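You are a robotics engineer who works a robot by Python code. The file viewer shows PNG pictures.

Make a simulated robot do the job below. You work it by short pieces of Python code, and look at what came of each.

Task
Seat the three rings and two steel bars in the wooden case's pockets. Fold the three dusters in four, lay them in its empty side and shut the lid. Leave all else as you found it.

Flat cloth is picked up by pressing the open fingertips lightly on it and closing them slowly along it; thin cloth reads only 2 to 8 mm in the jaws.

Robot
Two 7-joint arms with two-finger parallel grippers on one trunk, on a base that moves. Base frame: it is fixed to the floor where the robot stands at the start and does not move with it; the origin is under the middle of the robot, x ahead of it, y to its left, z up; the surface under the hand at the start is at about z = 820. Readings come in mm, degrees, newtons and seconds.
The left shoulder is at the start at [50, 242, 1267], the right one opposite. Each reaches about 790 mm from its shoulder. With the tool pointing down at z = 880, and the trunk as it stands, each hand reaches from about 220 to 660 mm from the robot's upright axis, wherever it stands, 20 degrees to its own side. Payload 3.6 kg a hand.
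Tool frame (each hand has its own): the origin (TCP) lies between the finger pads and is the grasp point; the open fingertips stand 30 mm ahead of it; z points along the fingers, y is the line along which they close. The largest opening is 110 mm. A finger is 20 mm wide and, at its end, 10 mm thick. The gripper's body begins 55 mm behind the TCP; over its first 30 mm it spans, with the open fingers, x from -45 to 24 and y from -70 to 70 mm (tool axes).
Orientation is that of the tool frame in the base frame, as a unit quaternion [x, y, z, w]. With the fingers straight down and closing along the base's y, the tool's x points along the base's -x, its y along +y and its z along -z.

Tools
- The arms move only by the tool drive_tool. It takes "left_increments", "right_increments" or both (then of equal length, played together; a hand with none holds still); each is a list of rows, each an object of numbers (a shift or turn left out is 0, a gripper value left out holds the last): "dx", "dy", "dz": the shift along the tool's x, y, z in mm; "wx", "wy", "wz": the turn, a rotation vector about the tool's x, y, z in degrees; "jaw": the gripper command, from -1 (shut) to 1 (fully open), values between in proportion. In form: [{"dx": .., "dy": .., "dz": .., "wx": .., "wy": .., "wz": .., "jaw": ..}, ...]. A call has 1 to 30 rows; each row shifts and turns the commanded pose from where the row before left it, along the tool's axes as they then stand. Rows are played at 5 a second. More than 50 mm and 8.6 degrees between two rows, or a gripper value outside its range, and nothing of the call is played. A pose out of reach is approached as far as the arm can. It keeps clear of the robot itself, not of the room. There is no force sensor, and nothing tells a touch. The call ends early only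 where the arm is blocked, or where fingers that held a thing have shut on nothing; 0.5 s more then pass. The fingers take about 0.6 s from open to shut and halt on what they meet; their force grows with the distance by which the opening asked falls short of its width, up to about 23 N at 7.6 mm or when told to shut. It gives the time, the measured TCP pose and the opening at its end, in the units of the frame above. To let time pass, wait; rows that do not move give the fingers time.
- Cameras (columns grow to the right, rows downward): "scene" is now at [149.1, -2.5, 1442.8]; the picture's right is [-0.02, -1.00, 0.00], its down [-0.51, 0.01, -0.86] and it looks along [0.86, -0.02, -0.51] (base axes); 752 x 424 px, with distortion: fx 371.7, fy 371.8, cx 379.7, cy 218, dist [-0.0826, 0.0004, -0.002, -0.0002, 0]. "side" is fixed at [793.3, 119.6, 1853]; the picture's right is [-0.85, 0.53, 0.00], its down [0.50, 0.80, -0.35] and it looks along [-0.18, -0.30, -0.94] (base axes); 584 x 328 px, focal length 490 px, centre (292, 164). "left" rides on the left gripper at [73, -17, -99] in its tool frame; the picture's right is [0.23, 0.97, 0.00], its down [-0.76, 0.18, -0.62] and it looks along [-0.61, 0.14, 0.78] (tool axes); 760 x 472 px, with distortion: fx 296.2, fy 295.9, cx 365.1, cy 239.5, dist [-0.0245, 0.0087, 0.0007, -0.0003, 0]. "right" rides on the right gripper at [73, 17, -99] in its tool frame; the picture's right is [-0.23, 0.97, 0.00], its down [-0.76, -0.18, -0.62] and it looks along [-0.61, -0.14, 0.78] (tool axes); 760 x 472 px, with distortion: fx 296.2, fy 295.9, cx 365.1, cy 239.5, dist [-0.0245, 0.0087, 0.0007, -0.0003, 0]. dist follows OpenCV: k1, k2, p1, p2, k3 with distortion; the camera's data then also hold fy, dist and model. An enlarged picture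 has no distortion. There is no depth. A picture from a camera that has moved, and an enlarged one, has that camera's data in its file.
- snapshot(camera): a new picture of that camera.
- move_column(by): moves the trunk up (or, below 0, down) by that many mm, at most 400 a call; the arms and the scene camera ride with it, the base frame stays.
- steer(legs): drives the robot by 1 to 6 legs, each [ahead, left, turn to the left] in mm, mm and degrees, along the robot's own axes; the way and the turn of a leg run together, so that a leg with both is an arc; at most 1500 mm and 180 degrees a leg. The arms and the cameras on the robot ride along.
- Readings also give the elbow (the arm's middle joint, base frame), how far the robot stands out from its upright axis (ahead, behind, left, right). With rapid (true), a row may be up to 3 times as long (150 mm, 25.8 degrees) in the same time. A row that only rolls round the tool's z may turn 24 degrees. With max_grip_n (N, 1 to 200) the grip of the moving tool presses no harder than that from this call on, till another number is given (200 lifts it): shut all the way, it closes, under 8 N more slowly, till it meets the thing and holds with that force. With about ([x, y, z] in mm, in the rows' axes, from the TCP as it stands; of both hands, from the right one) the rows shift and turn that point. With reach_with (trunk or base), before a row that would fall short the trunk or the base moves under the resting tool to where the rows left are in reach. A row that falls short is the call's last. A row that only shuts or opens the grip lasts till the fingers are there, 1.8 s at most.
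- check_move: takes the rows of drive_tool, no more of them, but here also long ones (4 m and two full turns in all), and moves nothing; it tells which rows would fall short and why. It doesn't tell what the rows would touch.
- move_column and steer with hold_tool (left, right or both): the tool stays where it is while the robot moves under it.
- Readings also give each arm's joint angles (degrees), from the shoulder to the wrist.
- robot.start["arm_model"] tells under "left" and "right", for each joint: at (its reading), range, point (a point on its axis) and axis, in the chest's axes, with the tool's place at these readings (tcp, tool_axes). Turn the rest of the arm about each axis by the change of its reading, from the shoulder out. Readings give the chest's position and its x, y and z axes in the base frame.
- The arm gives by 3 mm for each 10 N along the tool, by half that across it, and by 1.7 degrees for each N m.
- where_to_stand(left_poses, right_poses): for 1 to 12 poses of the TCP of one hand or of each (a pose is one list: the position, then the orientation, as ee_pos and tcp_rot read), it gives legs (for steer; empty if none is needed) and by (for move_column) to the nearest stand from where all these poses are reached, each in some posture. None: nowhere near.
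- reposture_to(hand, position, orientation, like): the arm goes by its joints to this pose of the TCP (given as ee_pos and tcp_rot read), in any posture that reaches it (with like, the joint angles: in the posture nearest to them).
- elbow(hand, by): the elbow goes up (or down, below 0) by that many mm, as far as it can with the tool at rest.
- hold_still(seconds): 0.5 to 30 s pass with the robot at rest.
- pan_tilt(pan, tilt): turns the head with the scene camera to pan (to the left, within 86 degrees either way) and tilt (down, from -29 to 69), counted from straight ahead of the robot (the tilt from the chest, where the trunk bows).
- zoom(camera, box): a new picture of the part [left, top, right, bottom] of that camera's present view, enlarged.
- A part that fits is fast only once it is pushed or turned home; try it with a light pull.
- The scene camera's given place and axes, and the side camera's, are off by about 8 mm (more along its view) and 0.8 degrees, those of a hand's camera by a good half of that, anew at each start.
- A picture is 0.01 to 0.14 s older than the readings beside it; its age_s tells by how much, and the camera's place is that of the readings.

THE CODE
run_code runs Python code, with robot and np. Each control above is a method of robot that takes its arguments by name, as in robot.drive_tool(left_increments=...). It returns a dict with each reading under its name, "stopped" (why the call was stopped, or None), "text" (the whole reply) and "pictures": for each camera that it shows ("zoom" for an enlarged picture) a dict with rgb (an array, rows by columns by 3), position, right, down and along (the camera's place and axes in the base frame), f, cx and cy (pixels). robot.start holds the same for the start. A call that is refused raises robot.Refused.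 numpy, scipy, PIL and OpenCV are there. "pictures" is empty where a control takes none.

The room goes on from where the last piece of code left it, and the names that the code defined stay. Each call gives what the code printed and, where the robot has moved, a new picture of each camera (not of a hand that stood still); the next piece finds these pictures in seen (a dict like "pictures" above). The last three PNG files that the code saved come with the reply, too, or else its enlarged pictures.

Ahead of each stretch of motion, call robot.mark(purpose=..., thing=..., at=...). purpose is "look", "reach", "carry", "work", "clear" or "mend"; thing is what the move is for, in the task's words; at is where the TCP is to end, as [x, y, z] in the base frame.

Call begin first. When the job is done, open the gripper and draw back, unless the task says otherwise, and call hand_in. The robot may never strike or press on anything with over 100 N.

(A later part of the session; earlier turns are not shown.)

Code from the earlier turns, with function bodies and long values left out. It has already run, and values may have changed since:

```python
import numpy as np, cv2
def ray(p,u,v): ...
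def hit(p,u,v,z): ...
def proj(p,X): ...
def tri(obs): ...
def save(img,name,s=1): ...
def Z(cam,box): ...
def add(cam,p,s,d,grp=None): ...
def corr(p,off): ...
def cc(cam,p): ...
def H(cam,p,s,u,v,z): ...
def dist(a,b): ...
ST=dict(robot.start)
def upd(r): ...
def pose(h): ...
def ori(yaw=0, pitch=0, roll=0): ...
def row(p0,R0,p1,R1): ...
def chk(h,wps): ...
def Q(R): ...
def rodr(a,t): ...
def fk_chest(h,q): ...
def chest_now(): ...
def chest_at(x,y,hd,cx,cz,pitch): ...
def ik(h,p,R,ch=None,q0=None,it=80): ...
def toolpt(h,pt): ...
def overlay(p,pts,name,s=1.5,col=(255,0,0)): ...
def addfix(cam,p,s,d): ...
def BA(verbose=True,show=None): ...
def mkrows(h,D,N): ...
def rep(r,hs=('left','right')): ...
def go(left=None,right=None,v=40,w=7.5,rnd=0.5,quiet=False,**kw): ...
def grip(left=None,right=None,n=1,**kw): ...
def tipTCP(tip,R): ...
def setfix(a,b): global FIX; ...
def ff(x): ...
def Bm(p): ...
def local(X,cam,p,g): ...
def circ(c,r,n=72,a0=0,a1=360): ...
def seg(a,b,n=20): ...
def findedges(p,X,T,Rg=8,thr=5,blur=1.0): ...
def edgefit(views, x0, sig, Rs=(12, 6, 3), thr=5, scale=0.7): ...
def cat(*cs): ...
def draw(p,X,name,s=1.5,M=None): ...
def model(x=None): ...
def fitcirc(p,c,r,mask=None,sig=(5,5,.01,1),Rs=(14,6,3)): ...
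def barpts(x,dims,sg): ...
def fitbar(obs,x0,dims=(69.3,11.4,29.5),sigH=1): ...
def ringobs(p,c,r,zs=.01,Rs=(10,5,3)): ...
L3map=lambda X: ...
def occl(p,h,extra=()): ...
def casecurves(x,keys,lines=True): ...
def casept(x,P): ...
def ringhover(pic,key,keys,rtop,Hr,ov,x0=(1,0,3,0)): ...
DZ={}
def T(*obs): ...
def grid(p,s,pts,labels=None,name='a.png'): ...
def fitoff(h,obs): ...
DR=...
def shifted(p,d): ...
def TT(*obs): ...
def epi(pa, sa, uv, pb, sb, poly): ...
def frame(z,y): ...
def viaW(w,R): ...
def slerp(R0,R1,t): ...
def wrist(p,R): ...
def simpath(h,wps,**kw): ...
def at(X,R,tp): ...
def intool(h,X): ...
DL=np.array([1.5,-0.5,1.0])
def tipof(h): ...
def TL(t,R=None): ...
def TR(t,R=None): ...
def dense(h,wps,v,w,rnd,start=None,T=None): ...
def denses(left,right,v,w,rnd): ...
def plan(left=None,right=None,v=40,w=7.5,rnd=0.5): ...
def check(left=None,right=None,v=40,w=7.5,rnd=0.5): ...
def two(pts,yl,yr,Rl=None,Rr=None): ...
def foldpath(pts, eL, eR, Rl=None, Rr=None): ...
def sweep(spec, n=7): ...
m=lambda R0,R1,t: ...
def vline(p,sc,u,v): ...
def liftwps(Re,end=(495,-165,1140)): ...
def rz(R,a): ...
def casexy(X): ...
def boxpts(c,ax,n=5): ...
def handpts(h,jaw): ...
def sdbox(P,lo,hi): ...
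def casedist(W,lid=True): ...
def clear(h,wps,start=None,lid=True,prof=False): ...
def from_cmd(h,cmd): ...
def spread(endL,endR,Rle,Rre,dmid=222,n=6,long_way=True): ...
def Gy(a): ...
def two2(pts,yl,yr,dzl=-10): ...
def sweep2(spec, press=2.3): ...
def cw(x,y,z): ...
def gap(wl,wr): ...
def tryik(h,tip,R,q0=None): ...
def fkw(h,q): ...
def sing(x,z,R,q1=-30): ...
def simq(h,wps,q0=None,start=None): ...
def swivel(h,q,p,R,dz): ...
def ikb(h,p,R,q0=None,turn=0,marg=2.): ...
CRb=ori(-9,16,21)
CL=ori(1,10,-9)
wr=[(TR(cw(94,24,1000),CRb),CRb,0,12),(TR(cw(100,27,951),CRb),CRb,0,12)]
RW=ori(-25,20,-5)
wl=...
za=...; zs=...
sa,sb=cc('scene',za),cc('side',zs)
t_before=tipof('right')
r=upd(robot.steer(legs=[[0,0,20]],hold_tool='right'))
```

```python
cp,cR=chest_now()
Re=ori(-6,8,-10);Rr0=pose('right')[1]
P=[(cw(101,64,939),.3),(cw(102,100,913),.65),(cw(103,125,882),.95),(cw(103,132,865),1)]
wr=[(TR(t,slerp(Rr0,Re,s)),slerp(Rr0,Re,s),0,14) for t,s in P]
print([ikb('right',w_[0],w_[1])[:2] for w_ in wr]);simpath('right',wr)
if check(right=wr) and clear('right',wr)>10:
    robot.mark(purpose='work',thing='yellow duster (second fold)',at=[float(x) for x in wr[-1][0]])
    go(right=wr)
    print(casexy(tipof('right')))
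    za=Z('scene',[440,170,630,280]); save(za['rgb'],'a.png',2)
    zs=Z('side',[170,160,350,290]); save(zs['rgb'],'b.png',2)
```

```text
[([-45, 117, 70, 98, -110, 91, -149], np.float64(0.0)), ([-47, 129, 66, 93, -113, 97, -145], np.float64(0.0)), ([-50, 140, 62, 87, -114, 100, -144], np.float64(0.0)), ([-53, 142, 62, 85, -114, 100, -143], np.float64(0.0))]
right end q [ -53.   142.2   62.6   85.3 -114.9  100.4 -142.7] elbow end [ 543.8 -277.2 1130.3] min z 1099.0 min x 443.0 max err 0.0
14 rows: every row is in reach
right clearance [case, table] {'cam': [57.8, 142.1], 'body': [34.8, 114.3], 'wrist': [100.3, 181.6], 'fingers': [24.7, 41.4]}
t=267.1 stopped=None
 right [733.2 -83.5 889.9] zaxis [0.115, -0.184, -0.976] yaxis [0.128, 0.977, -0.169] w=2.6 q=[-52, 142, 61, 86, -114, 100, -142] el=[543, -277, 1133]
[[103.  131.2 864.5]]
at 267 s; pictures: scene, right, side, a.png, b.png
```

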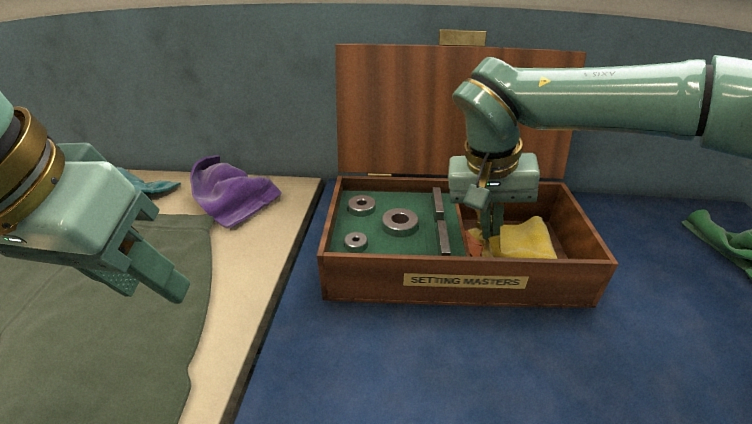

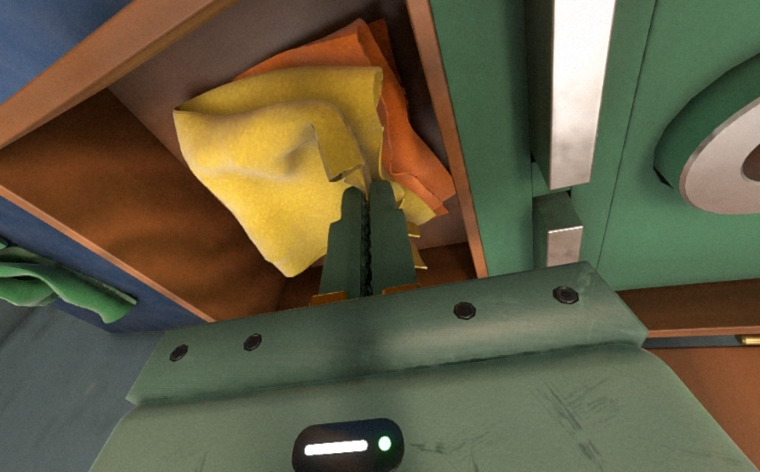

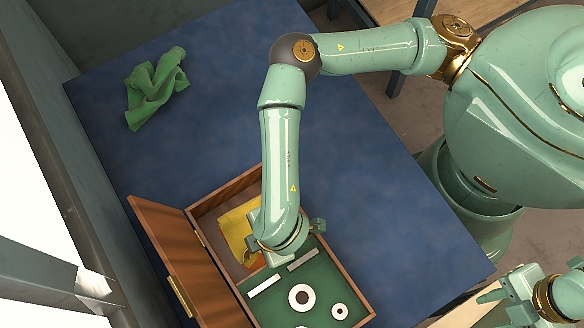

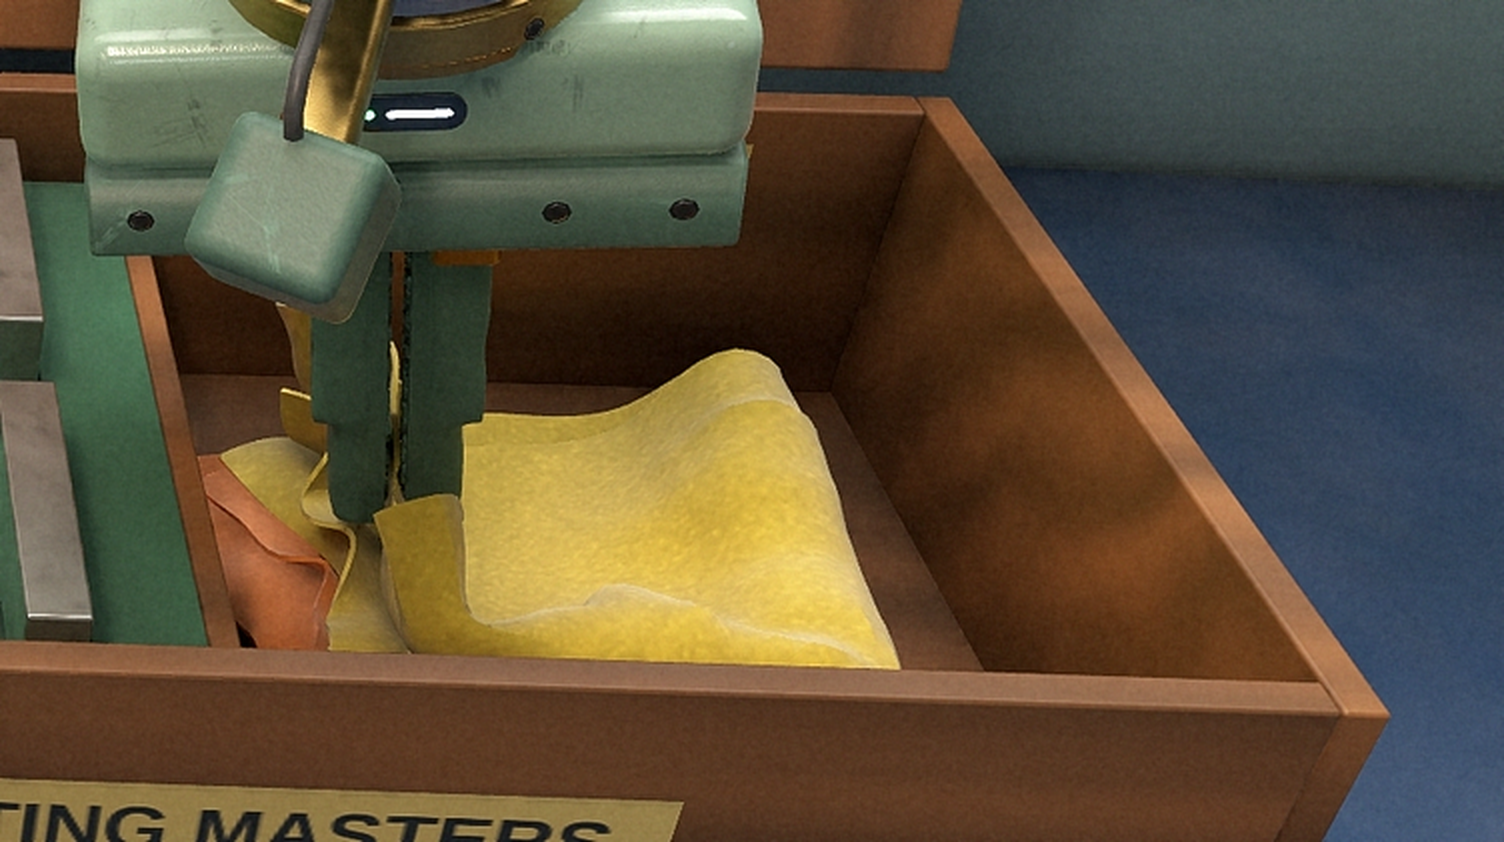

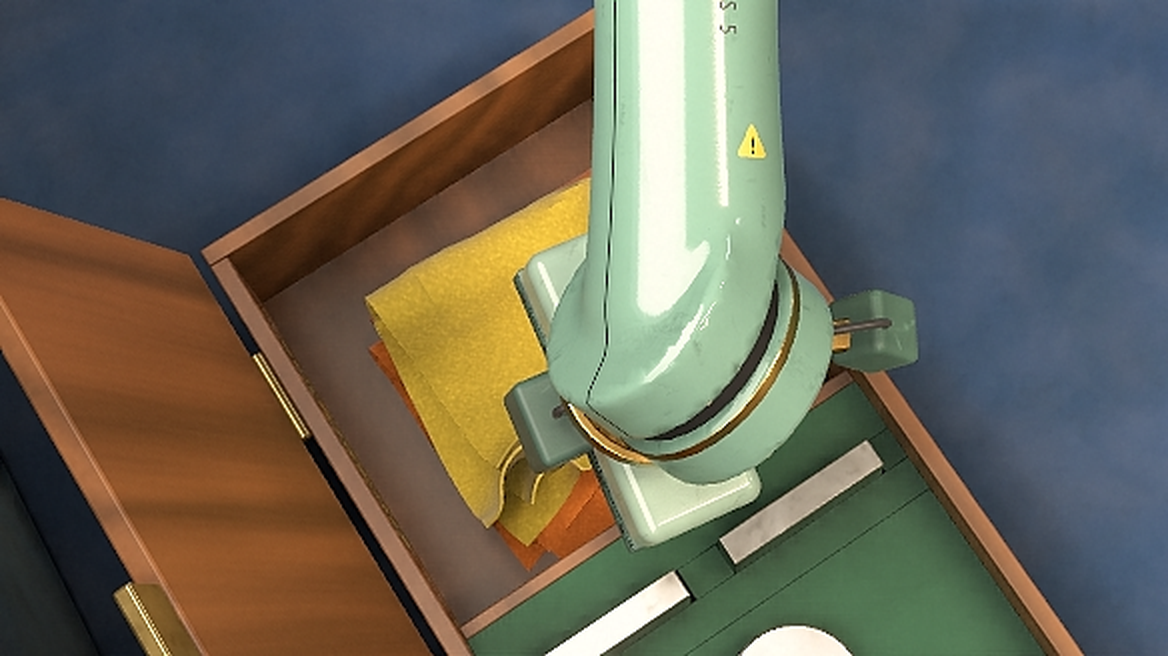

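```python
Ro=ori(-6,8,-12);Ru=ori(-10,10,0)
wr=[(TR(cw(103,138,866),Ro),Ro,17,4),(TR(cw(103,146,879),Ro),Ro,18,7),(TR(cw(102,144,915),Ro),Ro,22,18),(TR(cw(75,40,965),Ru),Ru,28,30)]
print([ikb('right',w_[0],w_[1])[:2] for w_ in wr])
if check(right=wr) and clear('right',wr)>6:
    robot.mark(purpose='clear',thing='yellow duster',at=[float(x) for x in wr[-1][0]])
    go(right=wr)
    za=Z('scene',[440,170,630,280]); save(za['rgb'],'a.png',2)
    zs=Z('side',[170,160,350,290]); save(zs['rgb'],'b.png',2)
    zr=Z('right',[330,60,650,260]); save(zr['rgb'],'c.png',2)
```

```text
[([-52, 145, 60, 84, -114, 101, -143], np.float64(0.0)), ([-54, 145, 66, 83, -118, 107, -145], np.float64(0.0)), ([-50, 145, 67, 82, -119, 112, -149], np.float64(0.0)), ([-35, 121, 62, 97, -114, 107, -152], np.float64(0.0))]
13 rows: every row is in reach
right clearance [case, table] {'cam': [57.3, 141.5], 'body': [33.9, 113.4], 'wrist': [99.6, 180.9], 'fingers': [7.8, 40.7]}
t=270.0 stopped=None
 right [ 706.  -179.5  991.9] zaxis [0.175, -0.033, -0.984] yaxis [0.17, 0.985, -0.003] w=27.4 q=[-35, 122, 61, 98, -113, 106, -151] el=[476, -385, 1157]
at 270 s; pictures: scene, right, side, a.png, b.png, c.png
```

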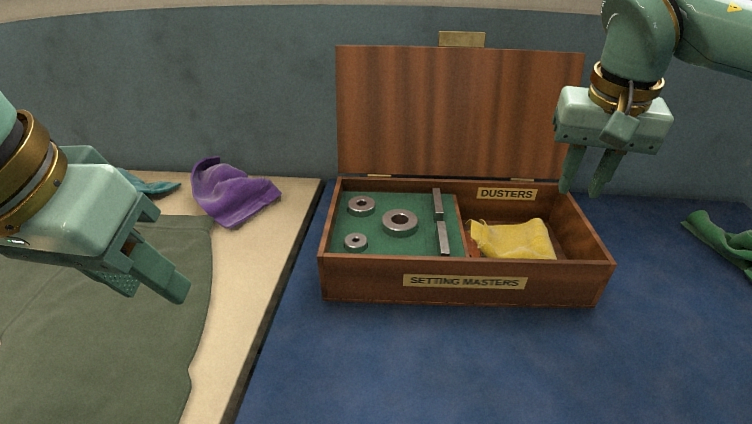

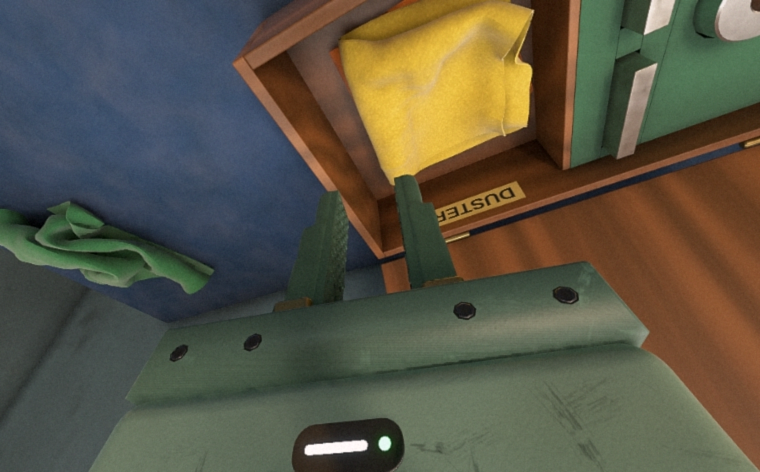

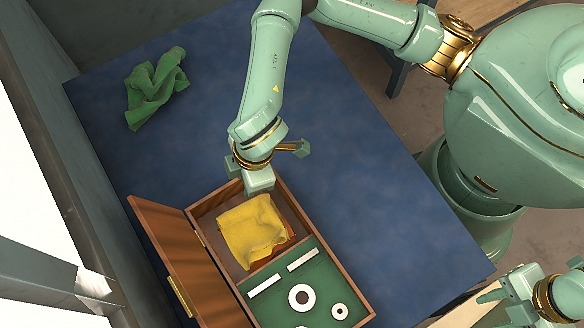

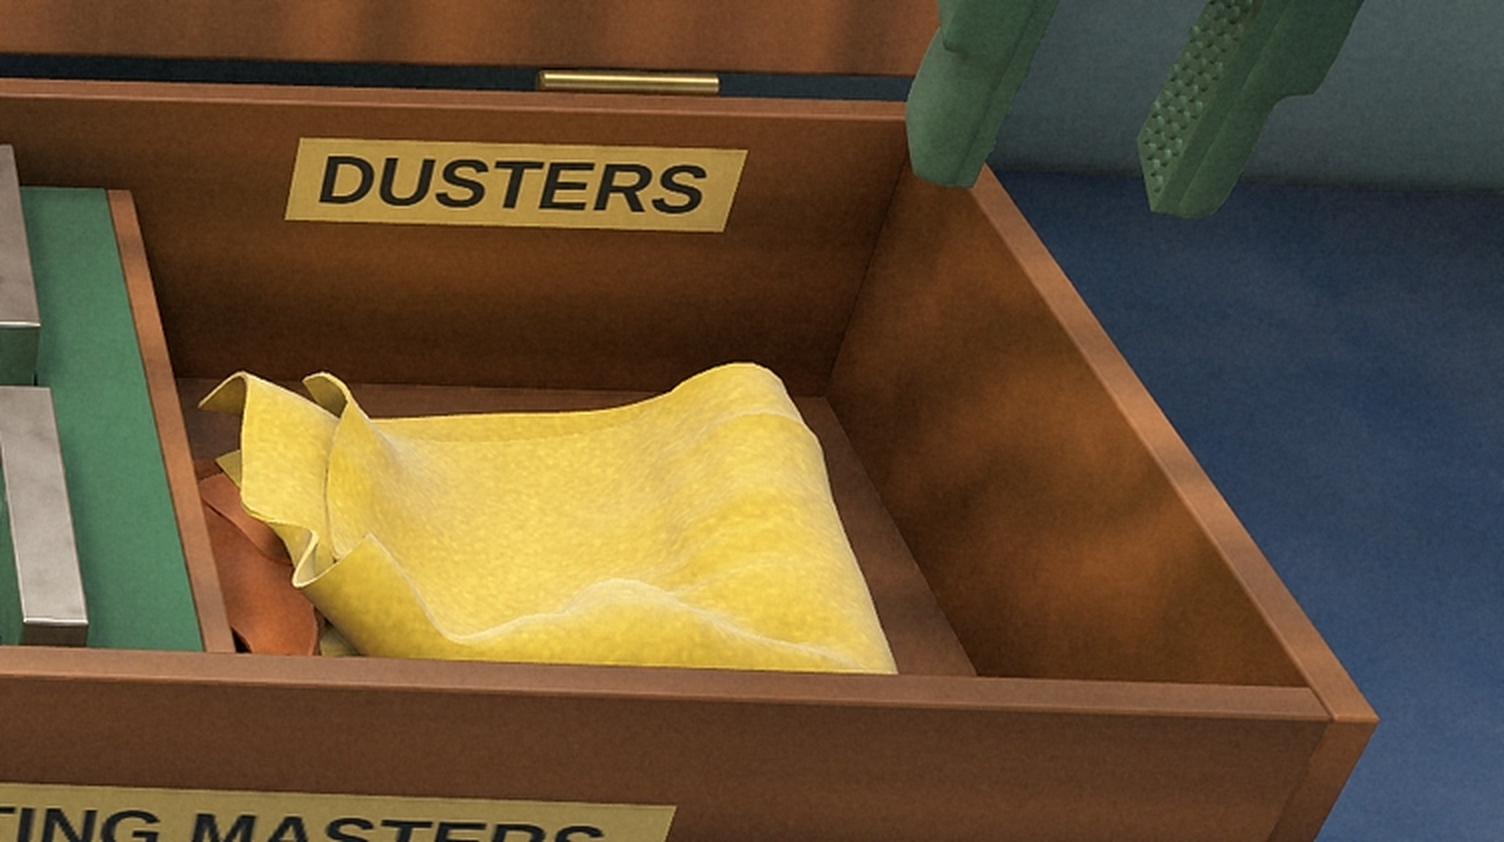

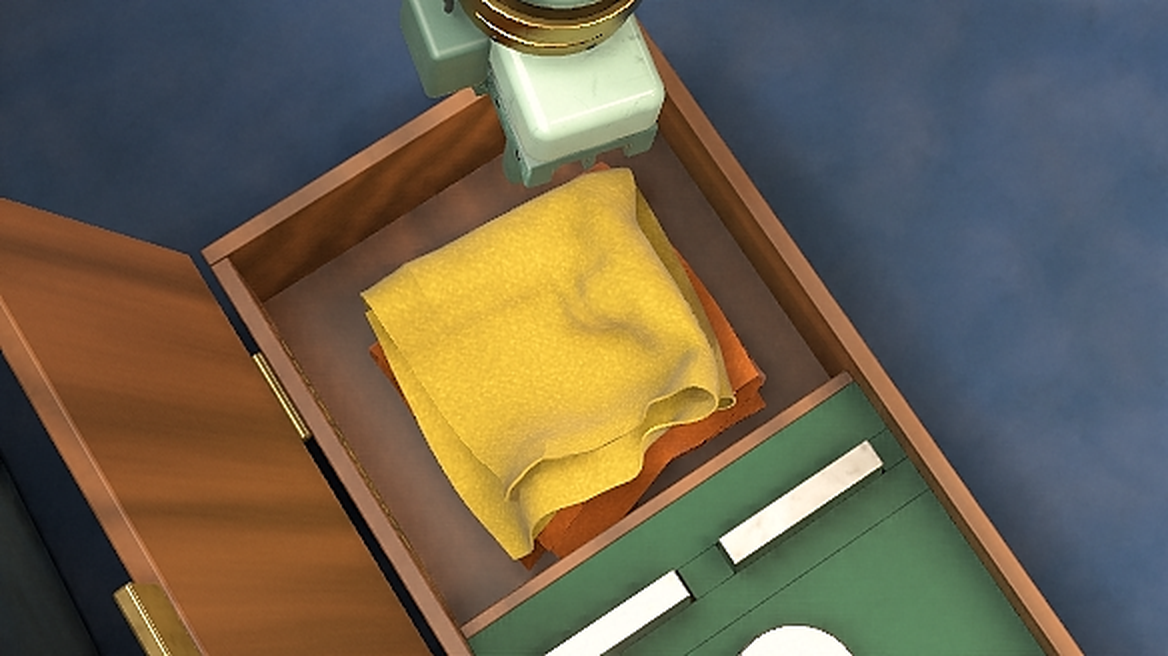

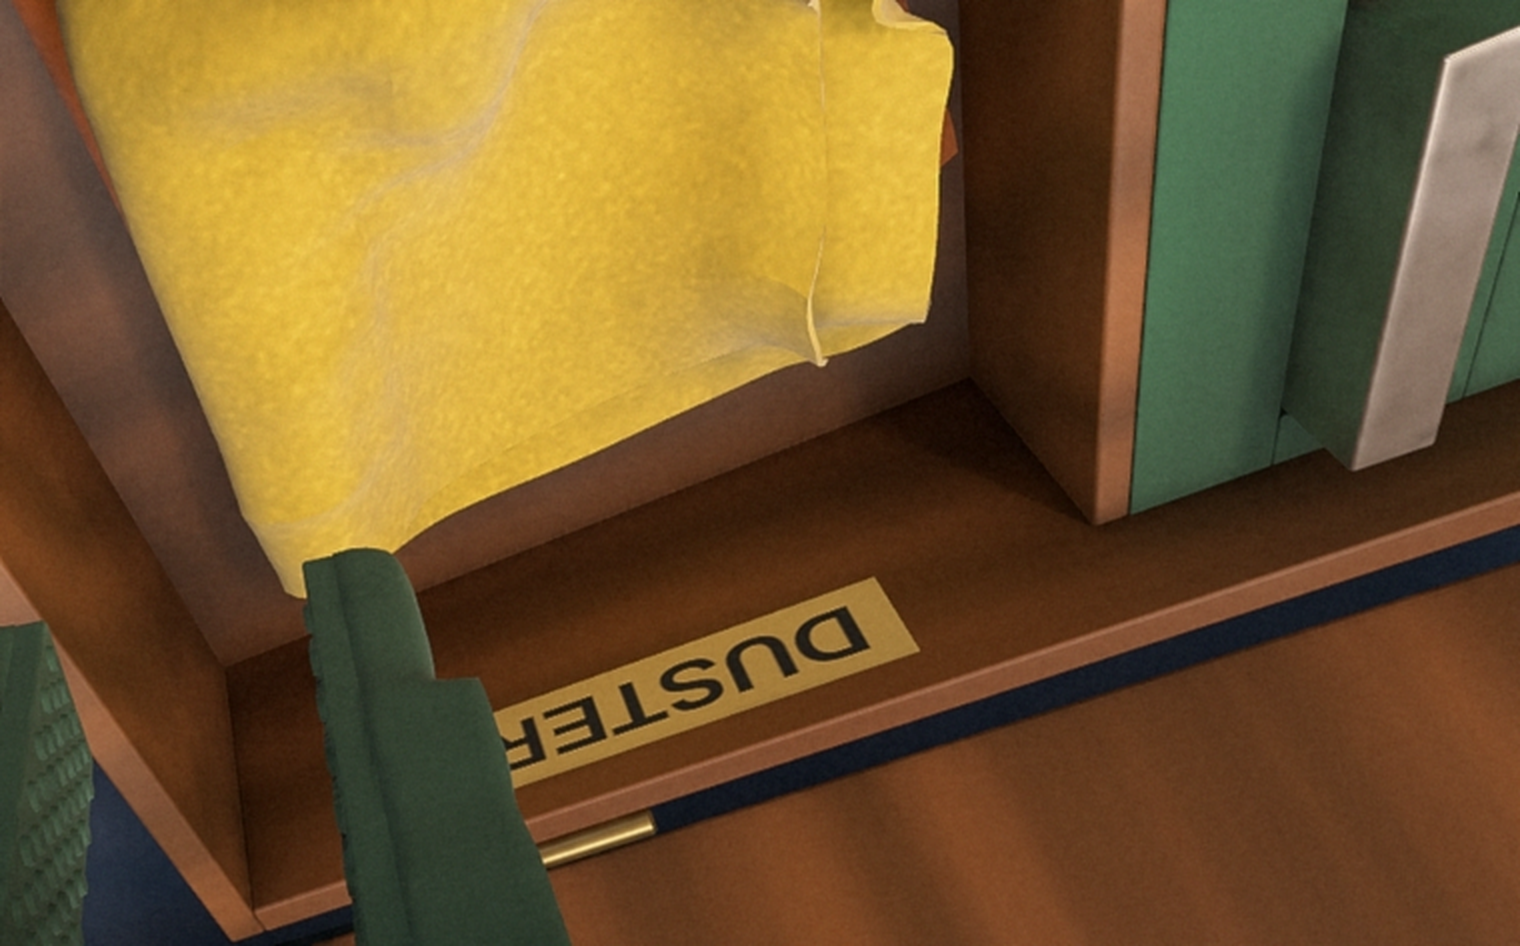

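```python
sa,sb,sr=cc('scene',za),cc('side',zs),shifted(cc('right',zr),-DR)
def show(n,X): print(n,casexy(X[0]).round(1),X[1])
show('2nd layer far corner',TT((sa,2,198,406),(sb,2,516,559),(sr,2,927,321)))
show('top layer far corner',TT((sa,2,303,380),(sb,2,505,499),(sr,2,824,363)))
show('2nd layer mid',TT((sa,2,243,503),(sb,2,640,467),(sr,2,951,38)))
show('near roll top',TT((sa,2,370,536),(sb,2,688,387)))
show('spine far',TT((sa,2,745,364),(sb,2,362,293)))
show('hump',TT((sa,2,615,580),(sb,2,640,310)))
for uv in [(362,293),(630,168),(735,400),(718,408),(516,559)]: print(uv,casexy(H('side',zs,2,*uv,858)).round())
prr=shifted(cc('right',seen['right']),-DR)
show('spine near',TT((sb,2,630,168),(prr,1,340,41)))
```

```text
2nd layer far corner [[160.1 162.9 844.4]] [0.5, 0.3, 0.7]
top layer far corner [[151.4 141.9 857.6]] [1.0, 0.7, 1.3]
2nd layer mid [[ 99.4 163.4 863.4]] [1.8, 0.7, 1.5]
near roll top [[ 66.2 149.9 883.9]] [0.8, 0.8]
spine far [[156.   41.3 863.3]] [3.5, 3.5]
hump [[ 63.2 106.8 877.1]] [4.9, 4.9]
(362, 293) [[155.  36. 858.]]
(630, 168) [[ 32.  53. 858.]]
(735, 400) [[ 51. 161. 858.]]
(718, 408) [[ 58. 160. 858.]]
(516, 559) [[160. 165. 858.]]
spine near [[ 30.5  46.4 841. ]] [1.5, 1.5]
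at 270 s; pictures: none, as the robot has not moved
```

```python
gs=Z('side',[100,35,280,137]); gs=Z('side',[105,40,215,135]);save(gs['rgb'],'a.png',2.4)
save(DZ['g_sc2']['rgb'],'b.png',2); 
gr=Z('right',[0,170,240,320]); save(gr['rgb'],'c.png',2)
print(gs['rgb'].shape)
```

```text
(328, 584, 3)
at 270 s; pictures: a.png, b.png, c.png
```

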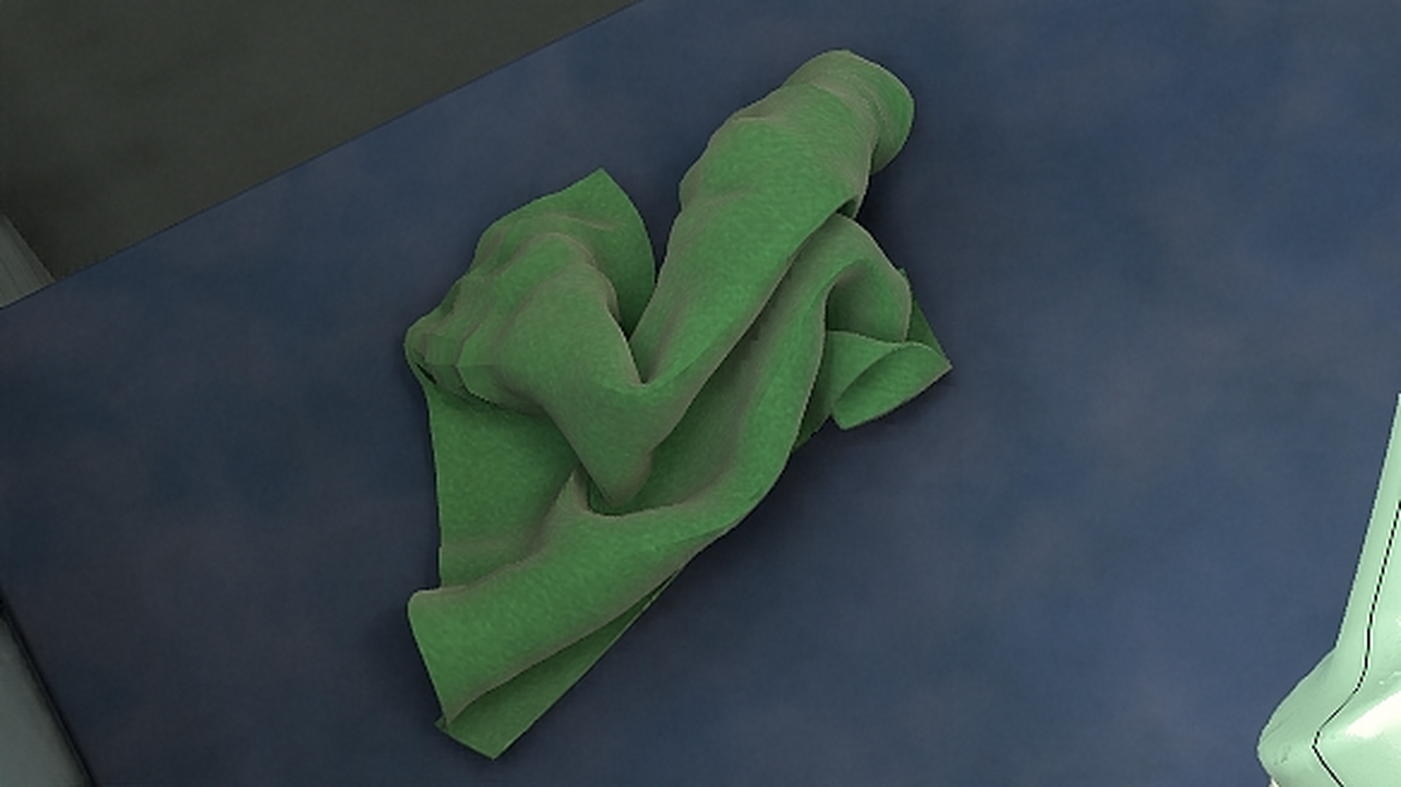

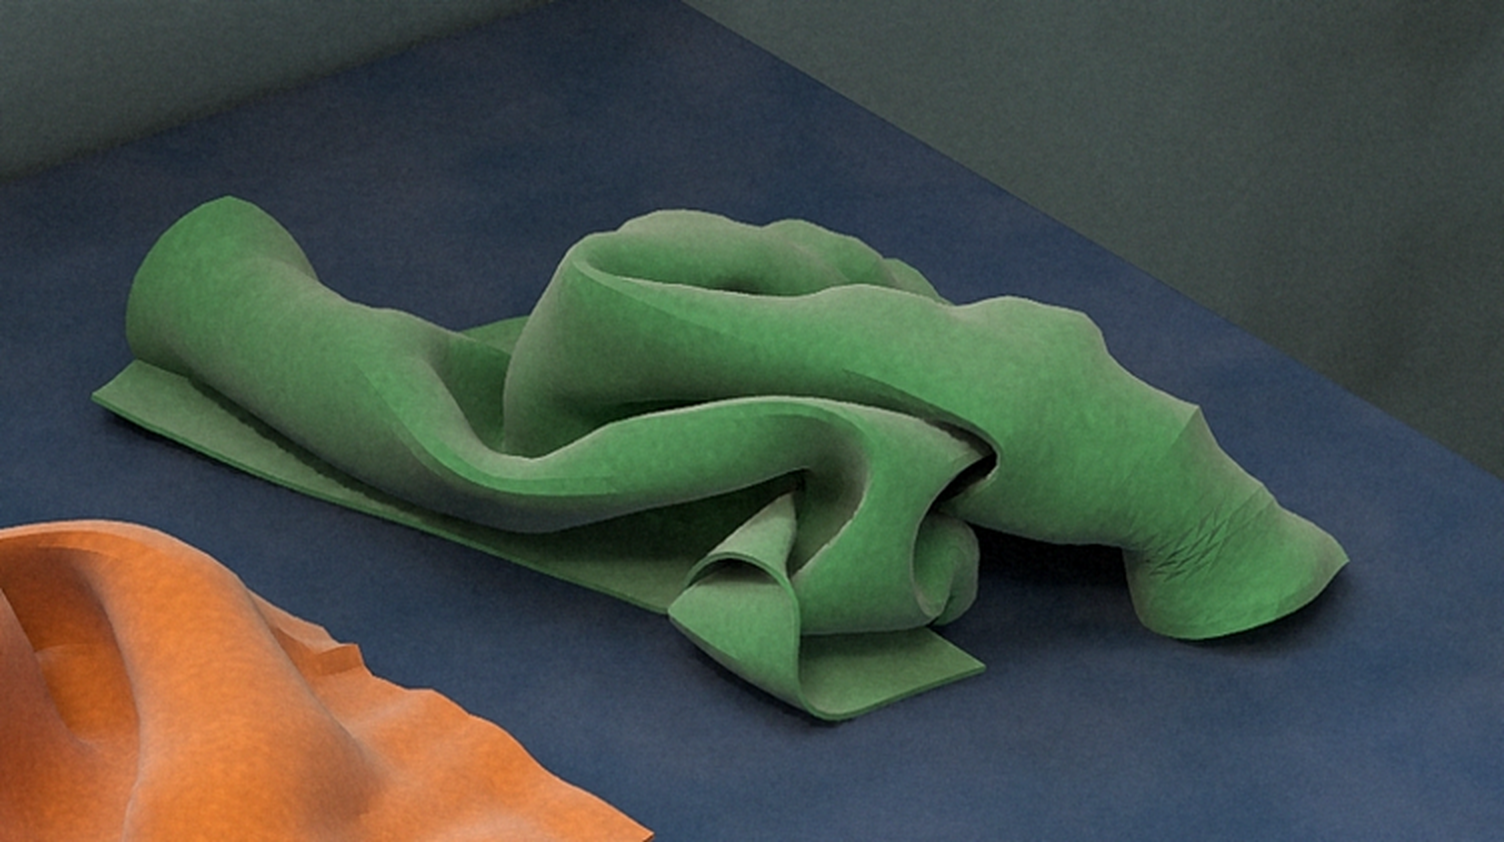

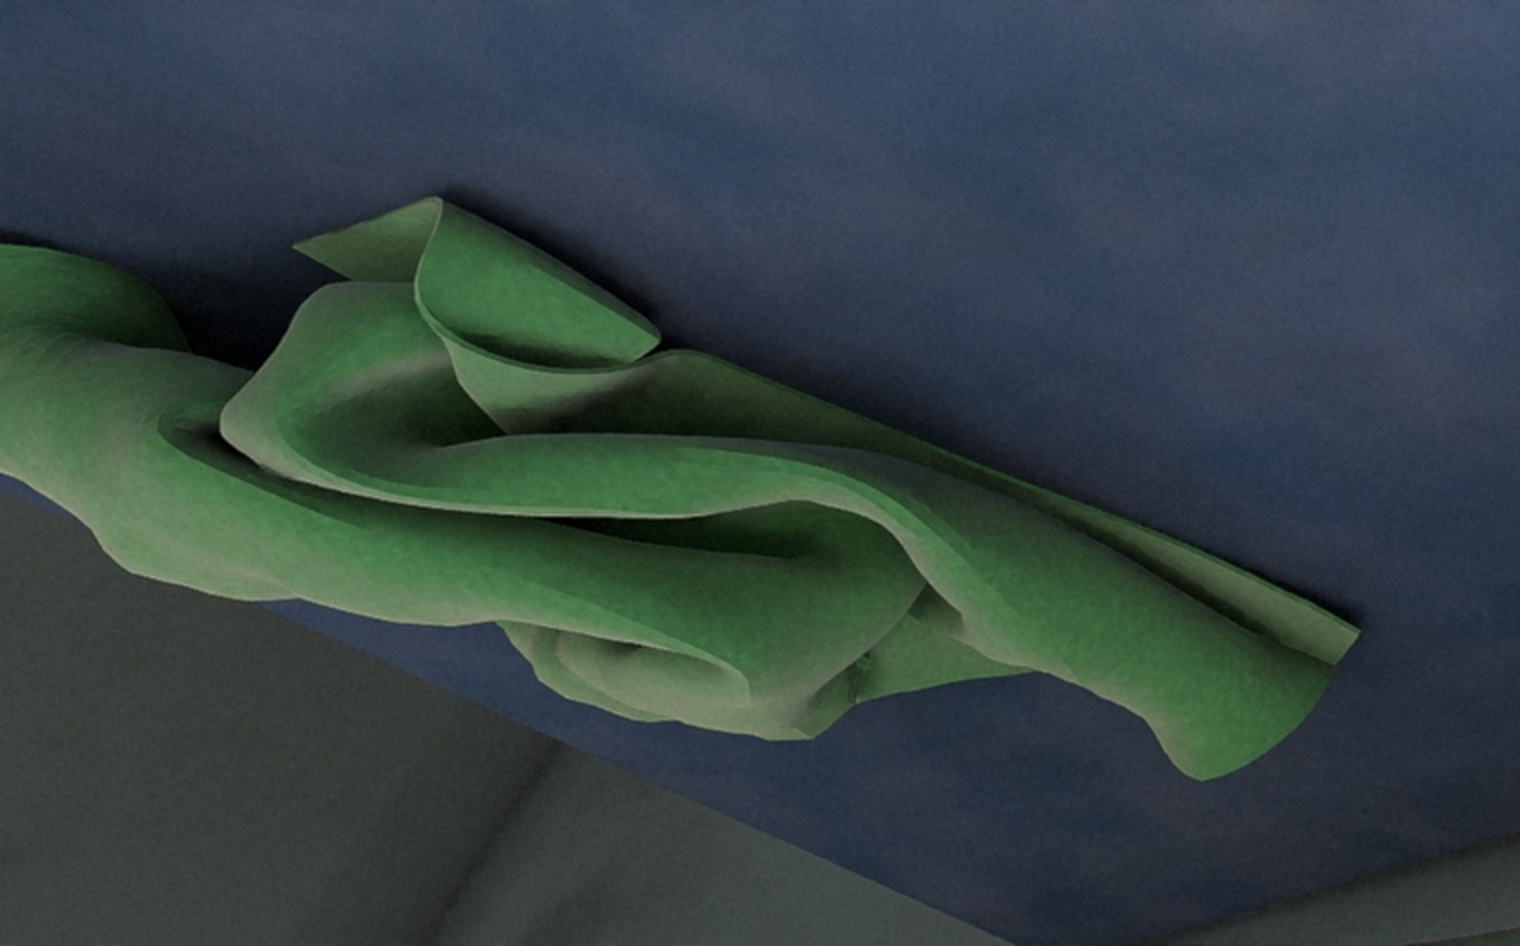

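```python
s1=cc('side',gs);s2=cc('scene',DZ['g_sc2']);s3=shifted(cc('right',gr),-DR)
print('G3',TT((s2,2,985,668),(s3,2,293,246)),TT((s1,2.4,903,270),(s2,2,985,668),(s3,2,293,246)))
print('V',TT((s1,2.4,952,368),(s2,2,832,718),(s3,2,438,198)))
print('edge under ridge',H('scene',DZ['g_sc2'],2,926,627,824),H('right',gr,2,352,280,820)-DR)
print('curl top',epi(s3,2,(416,290),s2,2,[(832,718),(800,700),(798,620),(780,575),(740,555),(700,568),(670,610)]))
print('curl top2',epi(s3,2,(450,335),s2,2,[(832,718),(800,700),(798,620),(780,575),(740,555),(700,568),(670,610)]))
print('ridge foot',[H('scene',DZ['g_sc2'],2,u,v,826).round() for u,v in [(805,636),(860,633),(920,627)]])
for uv in [(330,284),(300,305),(260,370),(222,420)]:
    print('ridge edge',uv,epi(s3,2,uv,s2,2,[(930,622),(914,590),(916,535),(945,480),(985,450)]))
print('G4',TT((s1,2.4,845,50),(s2,2,1348,563)))
sl=shifted(cc('left',DZ['g_l1']),-DL);save(DZ['g_l1']['rgb'],'a.png',2);save(DZ['g_sc1']['rgb'],'b.png',2)
```

```text
G3 (array([ 683.7, -559.8,  823.8]), [1.8, 1.8]) (array([ 684.8, -560.4,  822.8]), [1.3, 1.5, 2.3])
V (array([ 687.8, -524.2,  824. ]), [2.5, 1.3, 2.3])
edge under ridge [ 698.2 -557.3  824. ] [ 693.9 -562.9  823.9]
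curl top (array([ 687.5, -493.5,  864. ]), np.float64(0.02), (705, 566))
curl top2 (array([ 698.4, -511. ,  855.8]), np.float64(1.61), (740, 555))
ridge foot [array([ 707., -535.,  826.]), array([ 702., -544.,  826.]), array([ 696., -554.,  826.])]
ridge edge (330, 284) (array([ 689. , -546.6,  836.9]), np.float64(0.02), (921, 604))
ridge edge (300, 305) (array([ 687.4, -542.7,  845.6]), np.float64(0.04), (915, 571))
ridge edge (260, 370) (array([ 690.6, -549.1,  855.4]), np.float64(0.0), (934, 501))
ridge edge (222, 420) (array([ 694.2, -563.6,  858.2]), np.float64(0.0), (983, 452))
G4 (array([ 665.6, -635.5,  824.6]), [0.3, 0.3])
at 270 s; pictures: a.png, b.png
```

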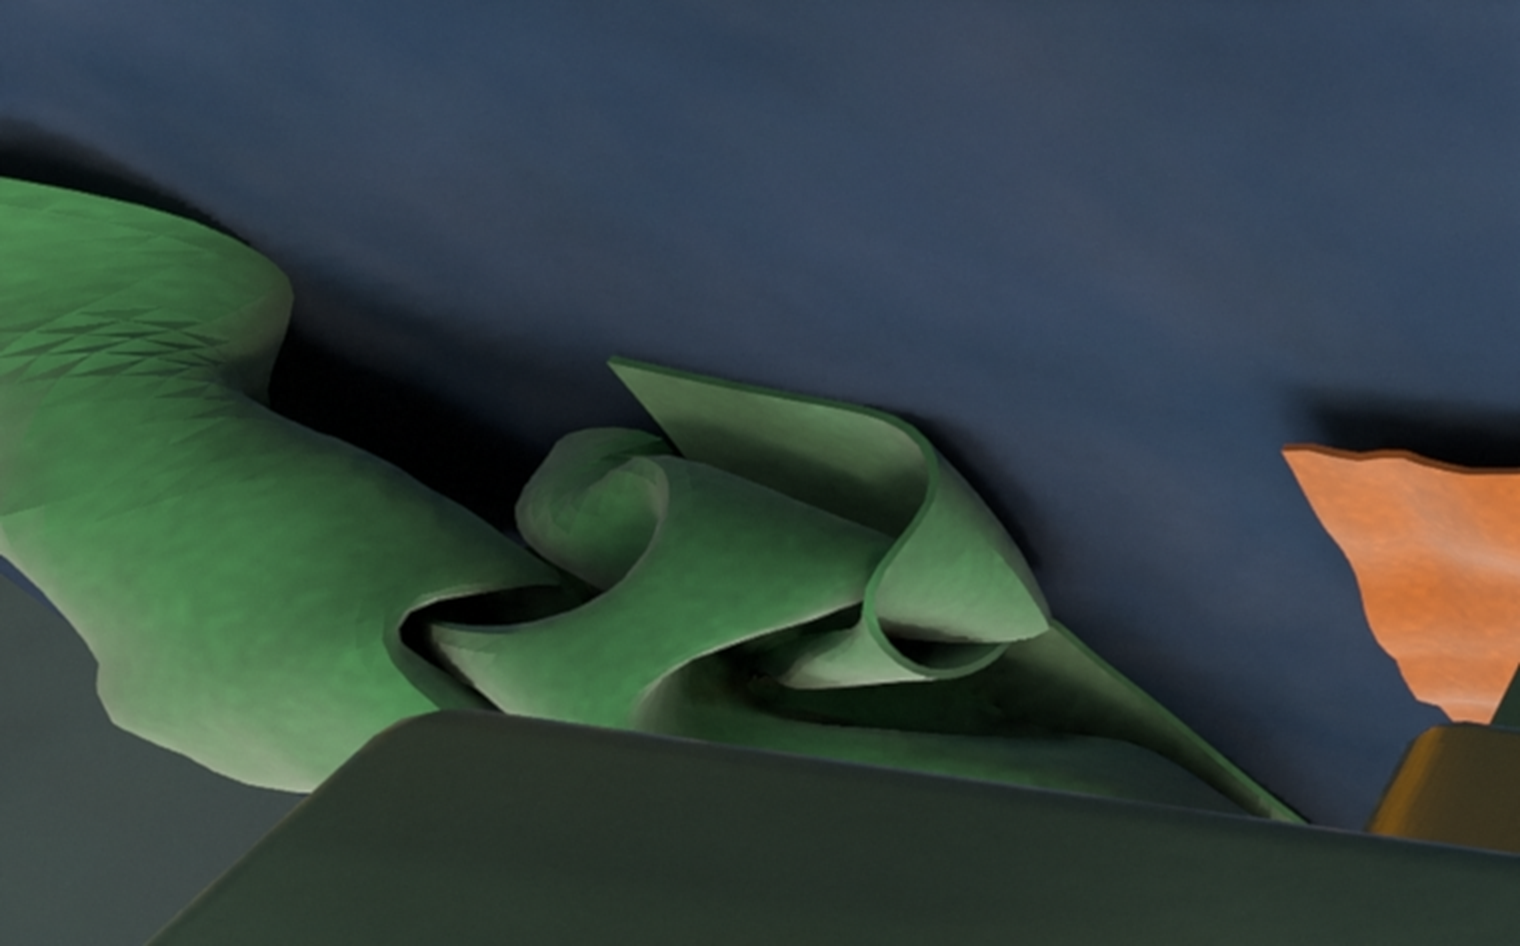

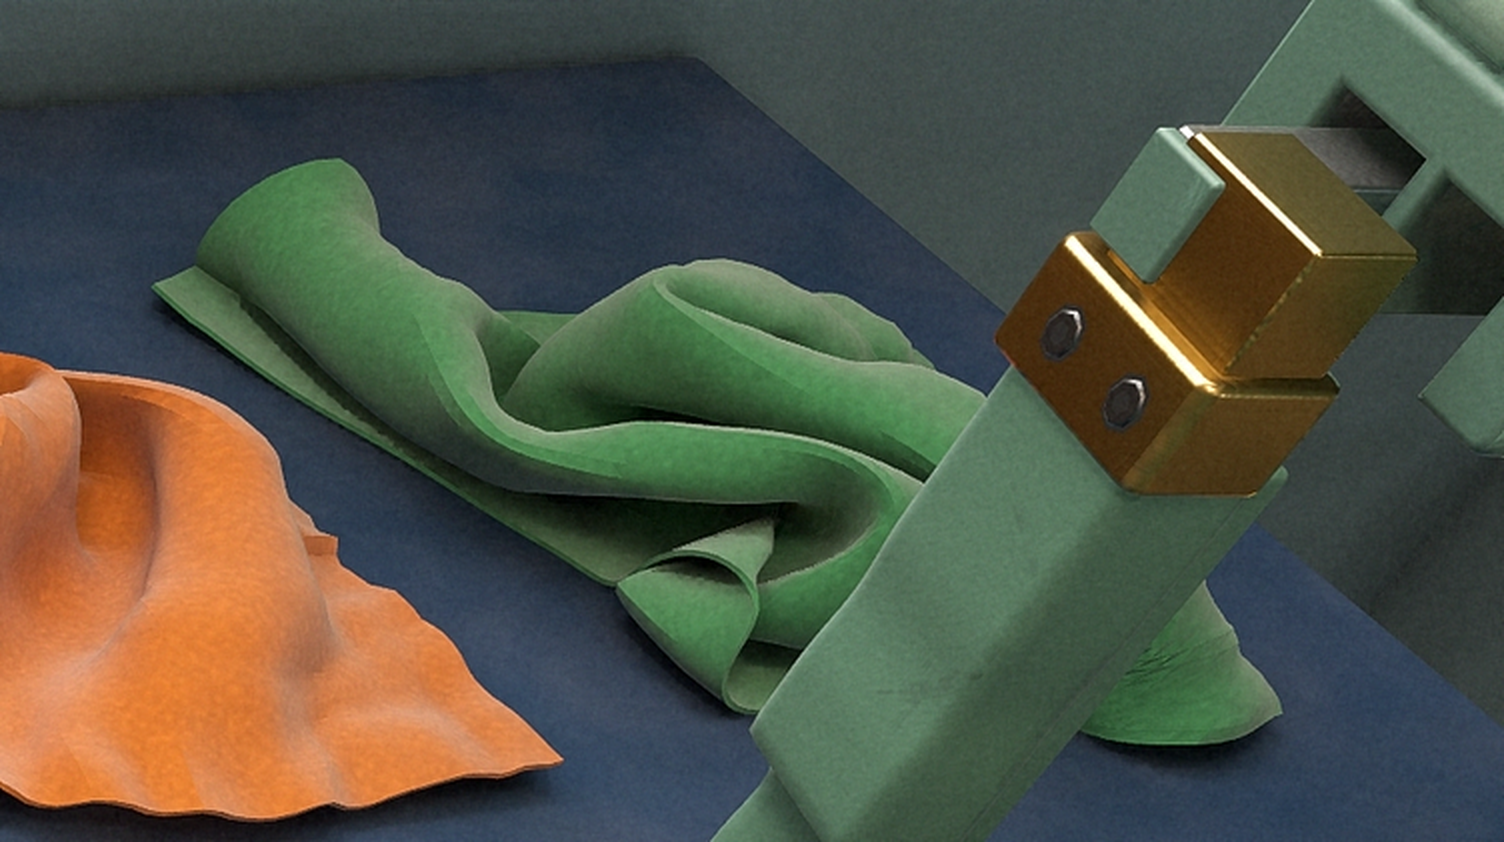

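```python
g4=Z('side',[135,38,205,78]); im=np.clip(g4['rgb'].astype(float)*1.5,0,255).astype(np.uint8);save(im,'a.png',2.6)
im=np.clip(DZ['g_sc2']['rgb'][150:350,500:752].astype(float)*1.4,0,255).astype(np.uint8);save(im,'b.png',5)
g5=Z('right',[0,185,90,255]); im=np.clip(g5['rgb'].astype(float)*1.5,0,255).astype(np.uint8);save(im,'c.png',1.6)
print(g4['f'])
```

```text
4022.5
at 270 s; pictures: a.png, b.png, c.png
```

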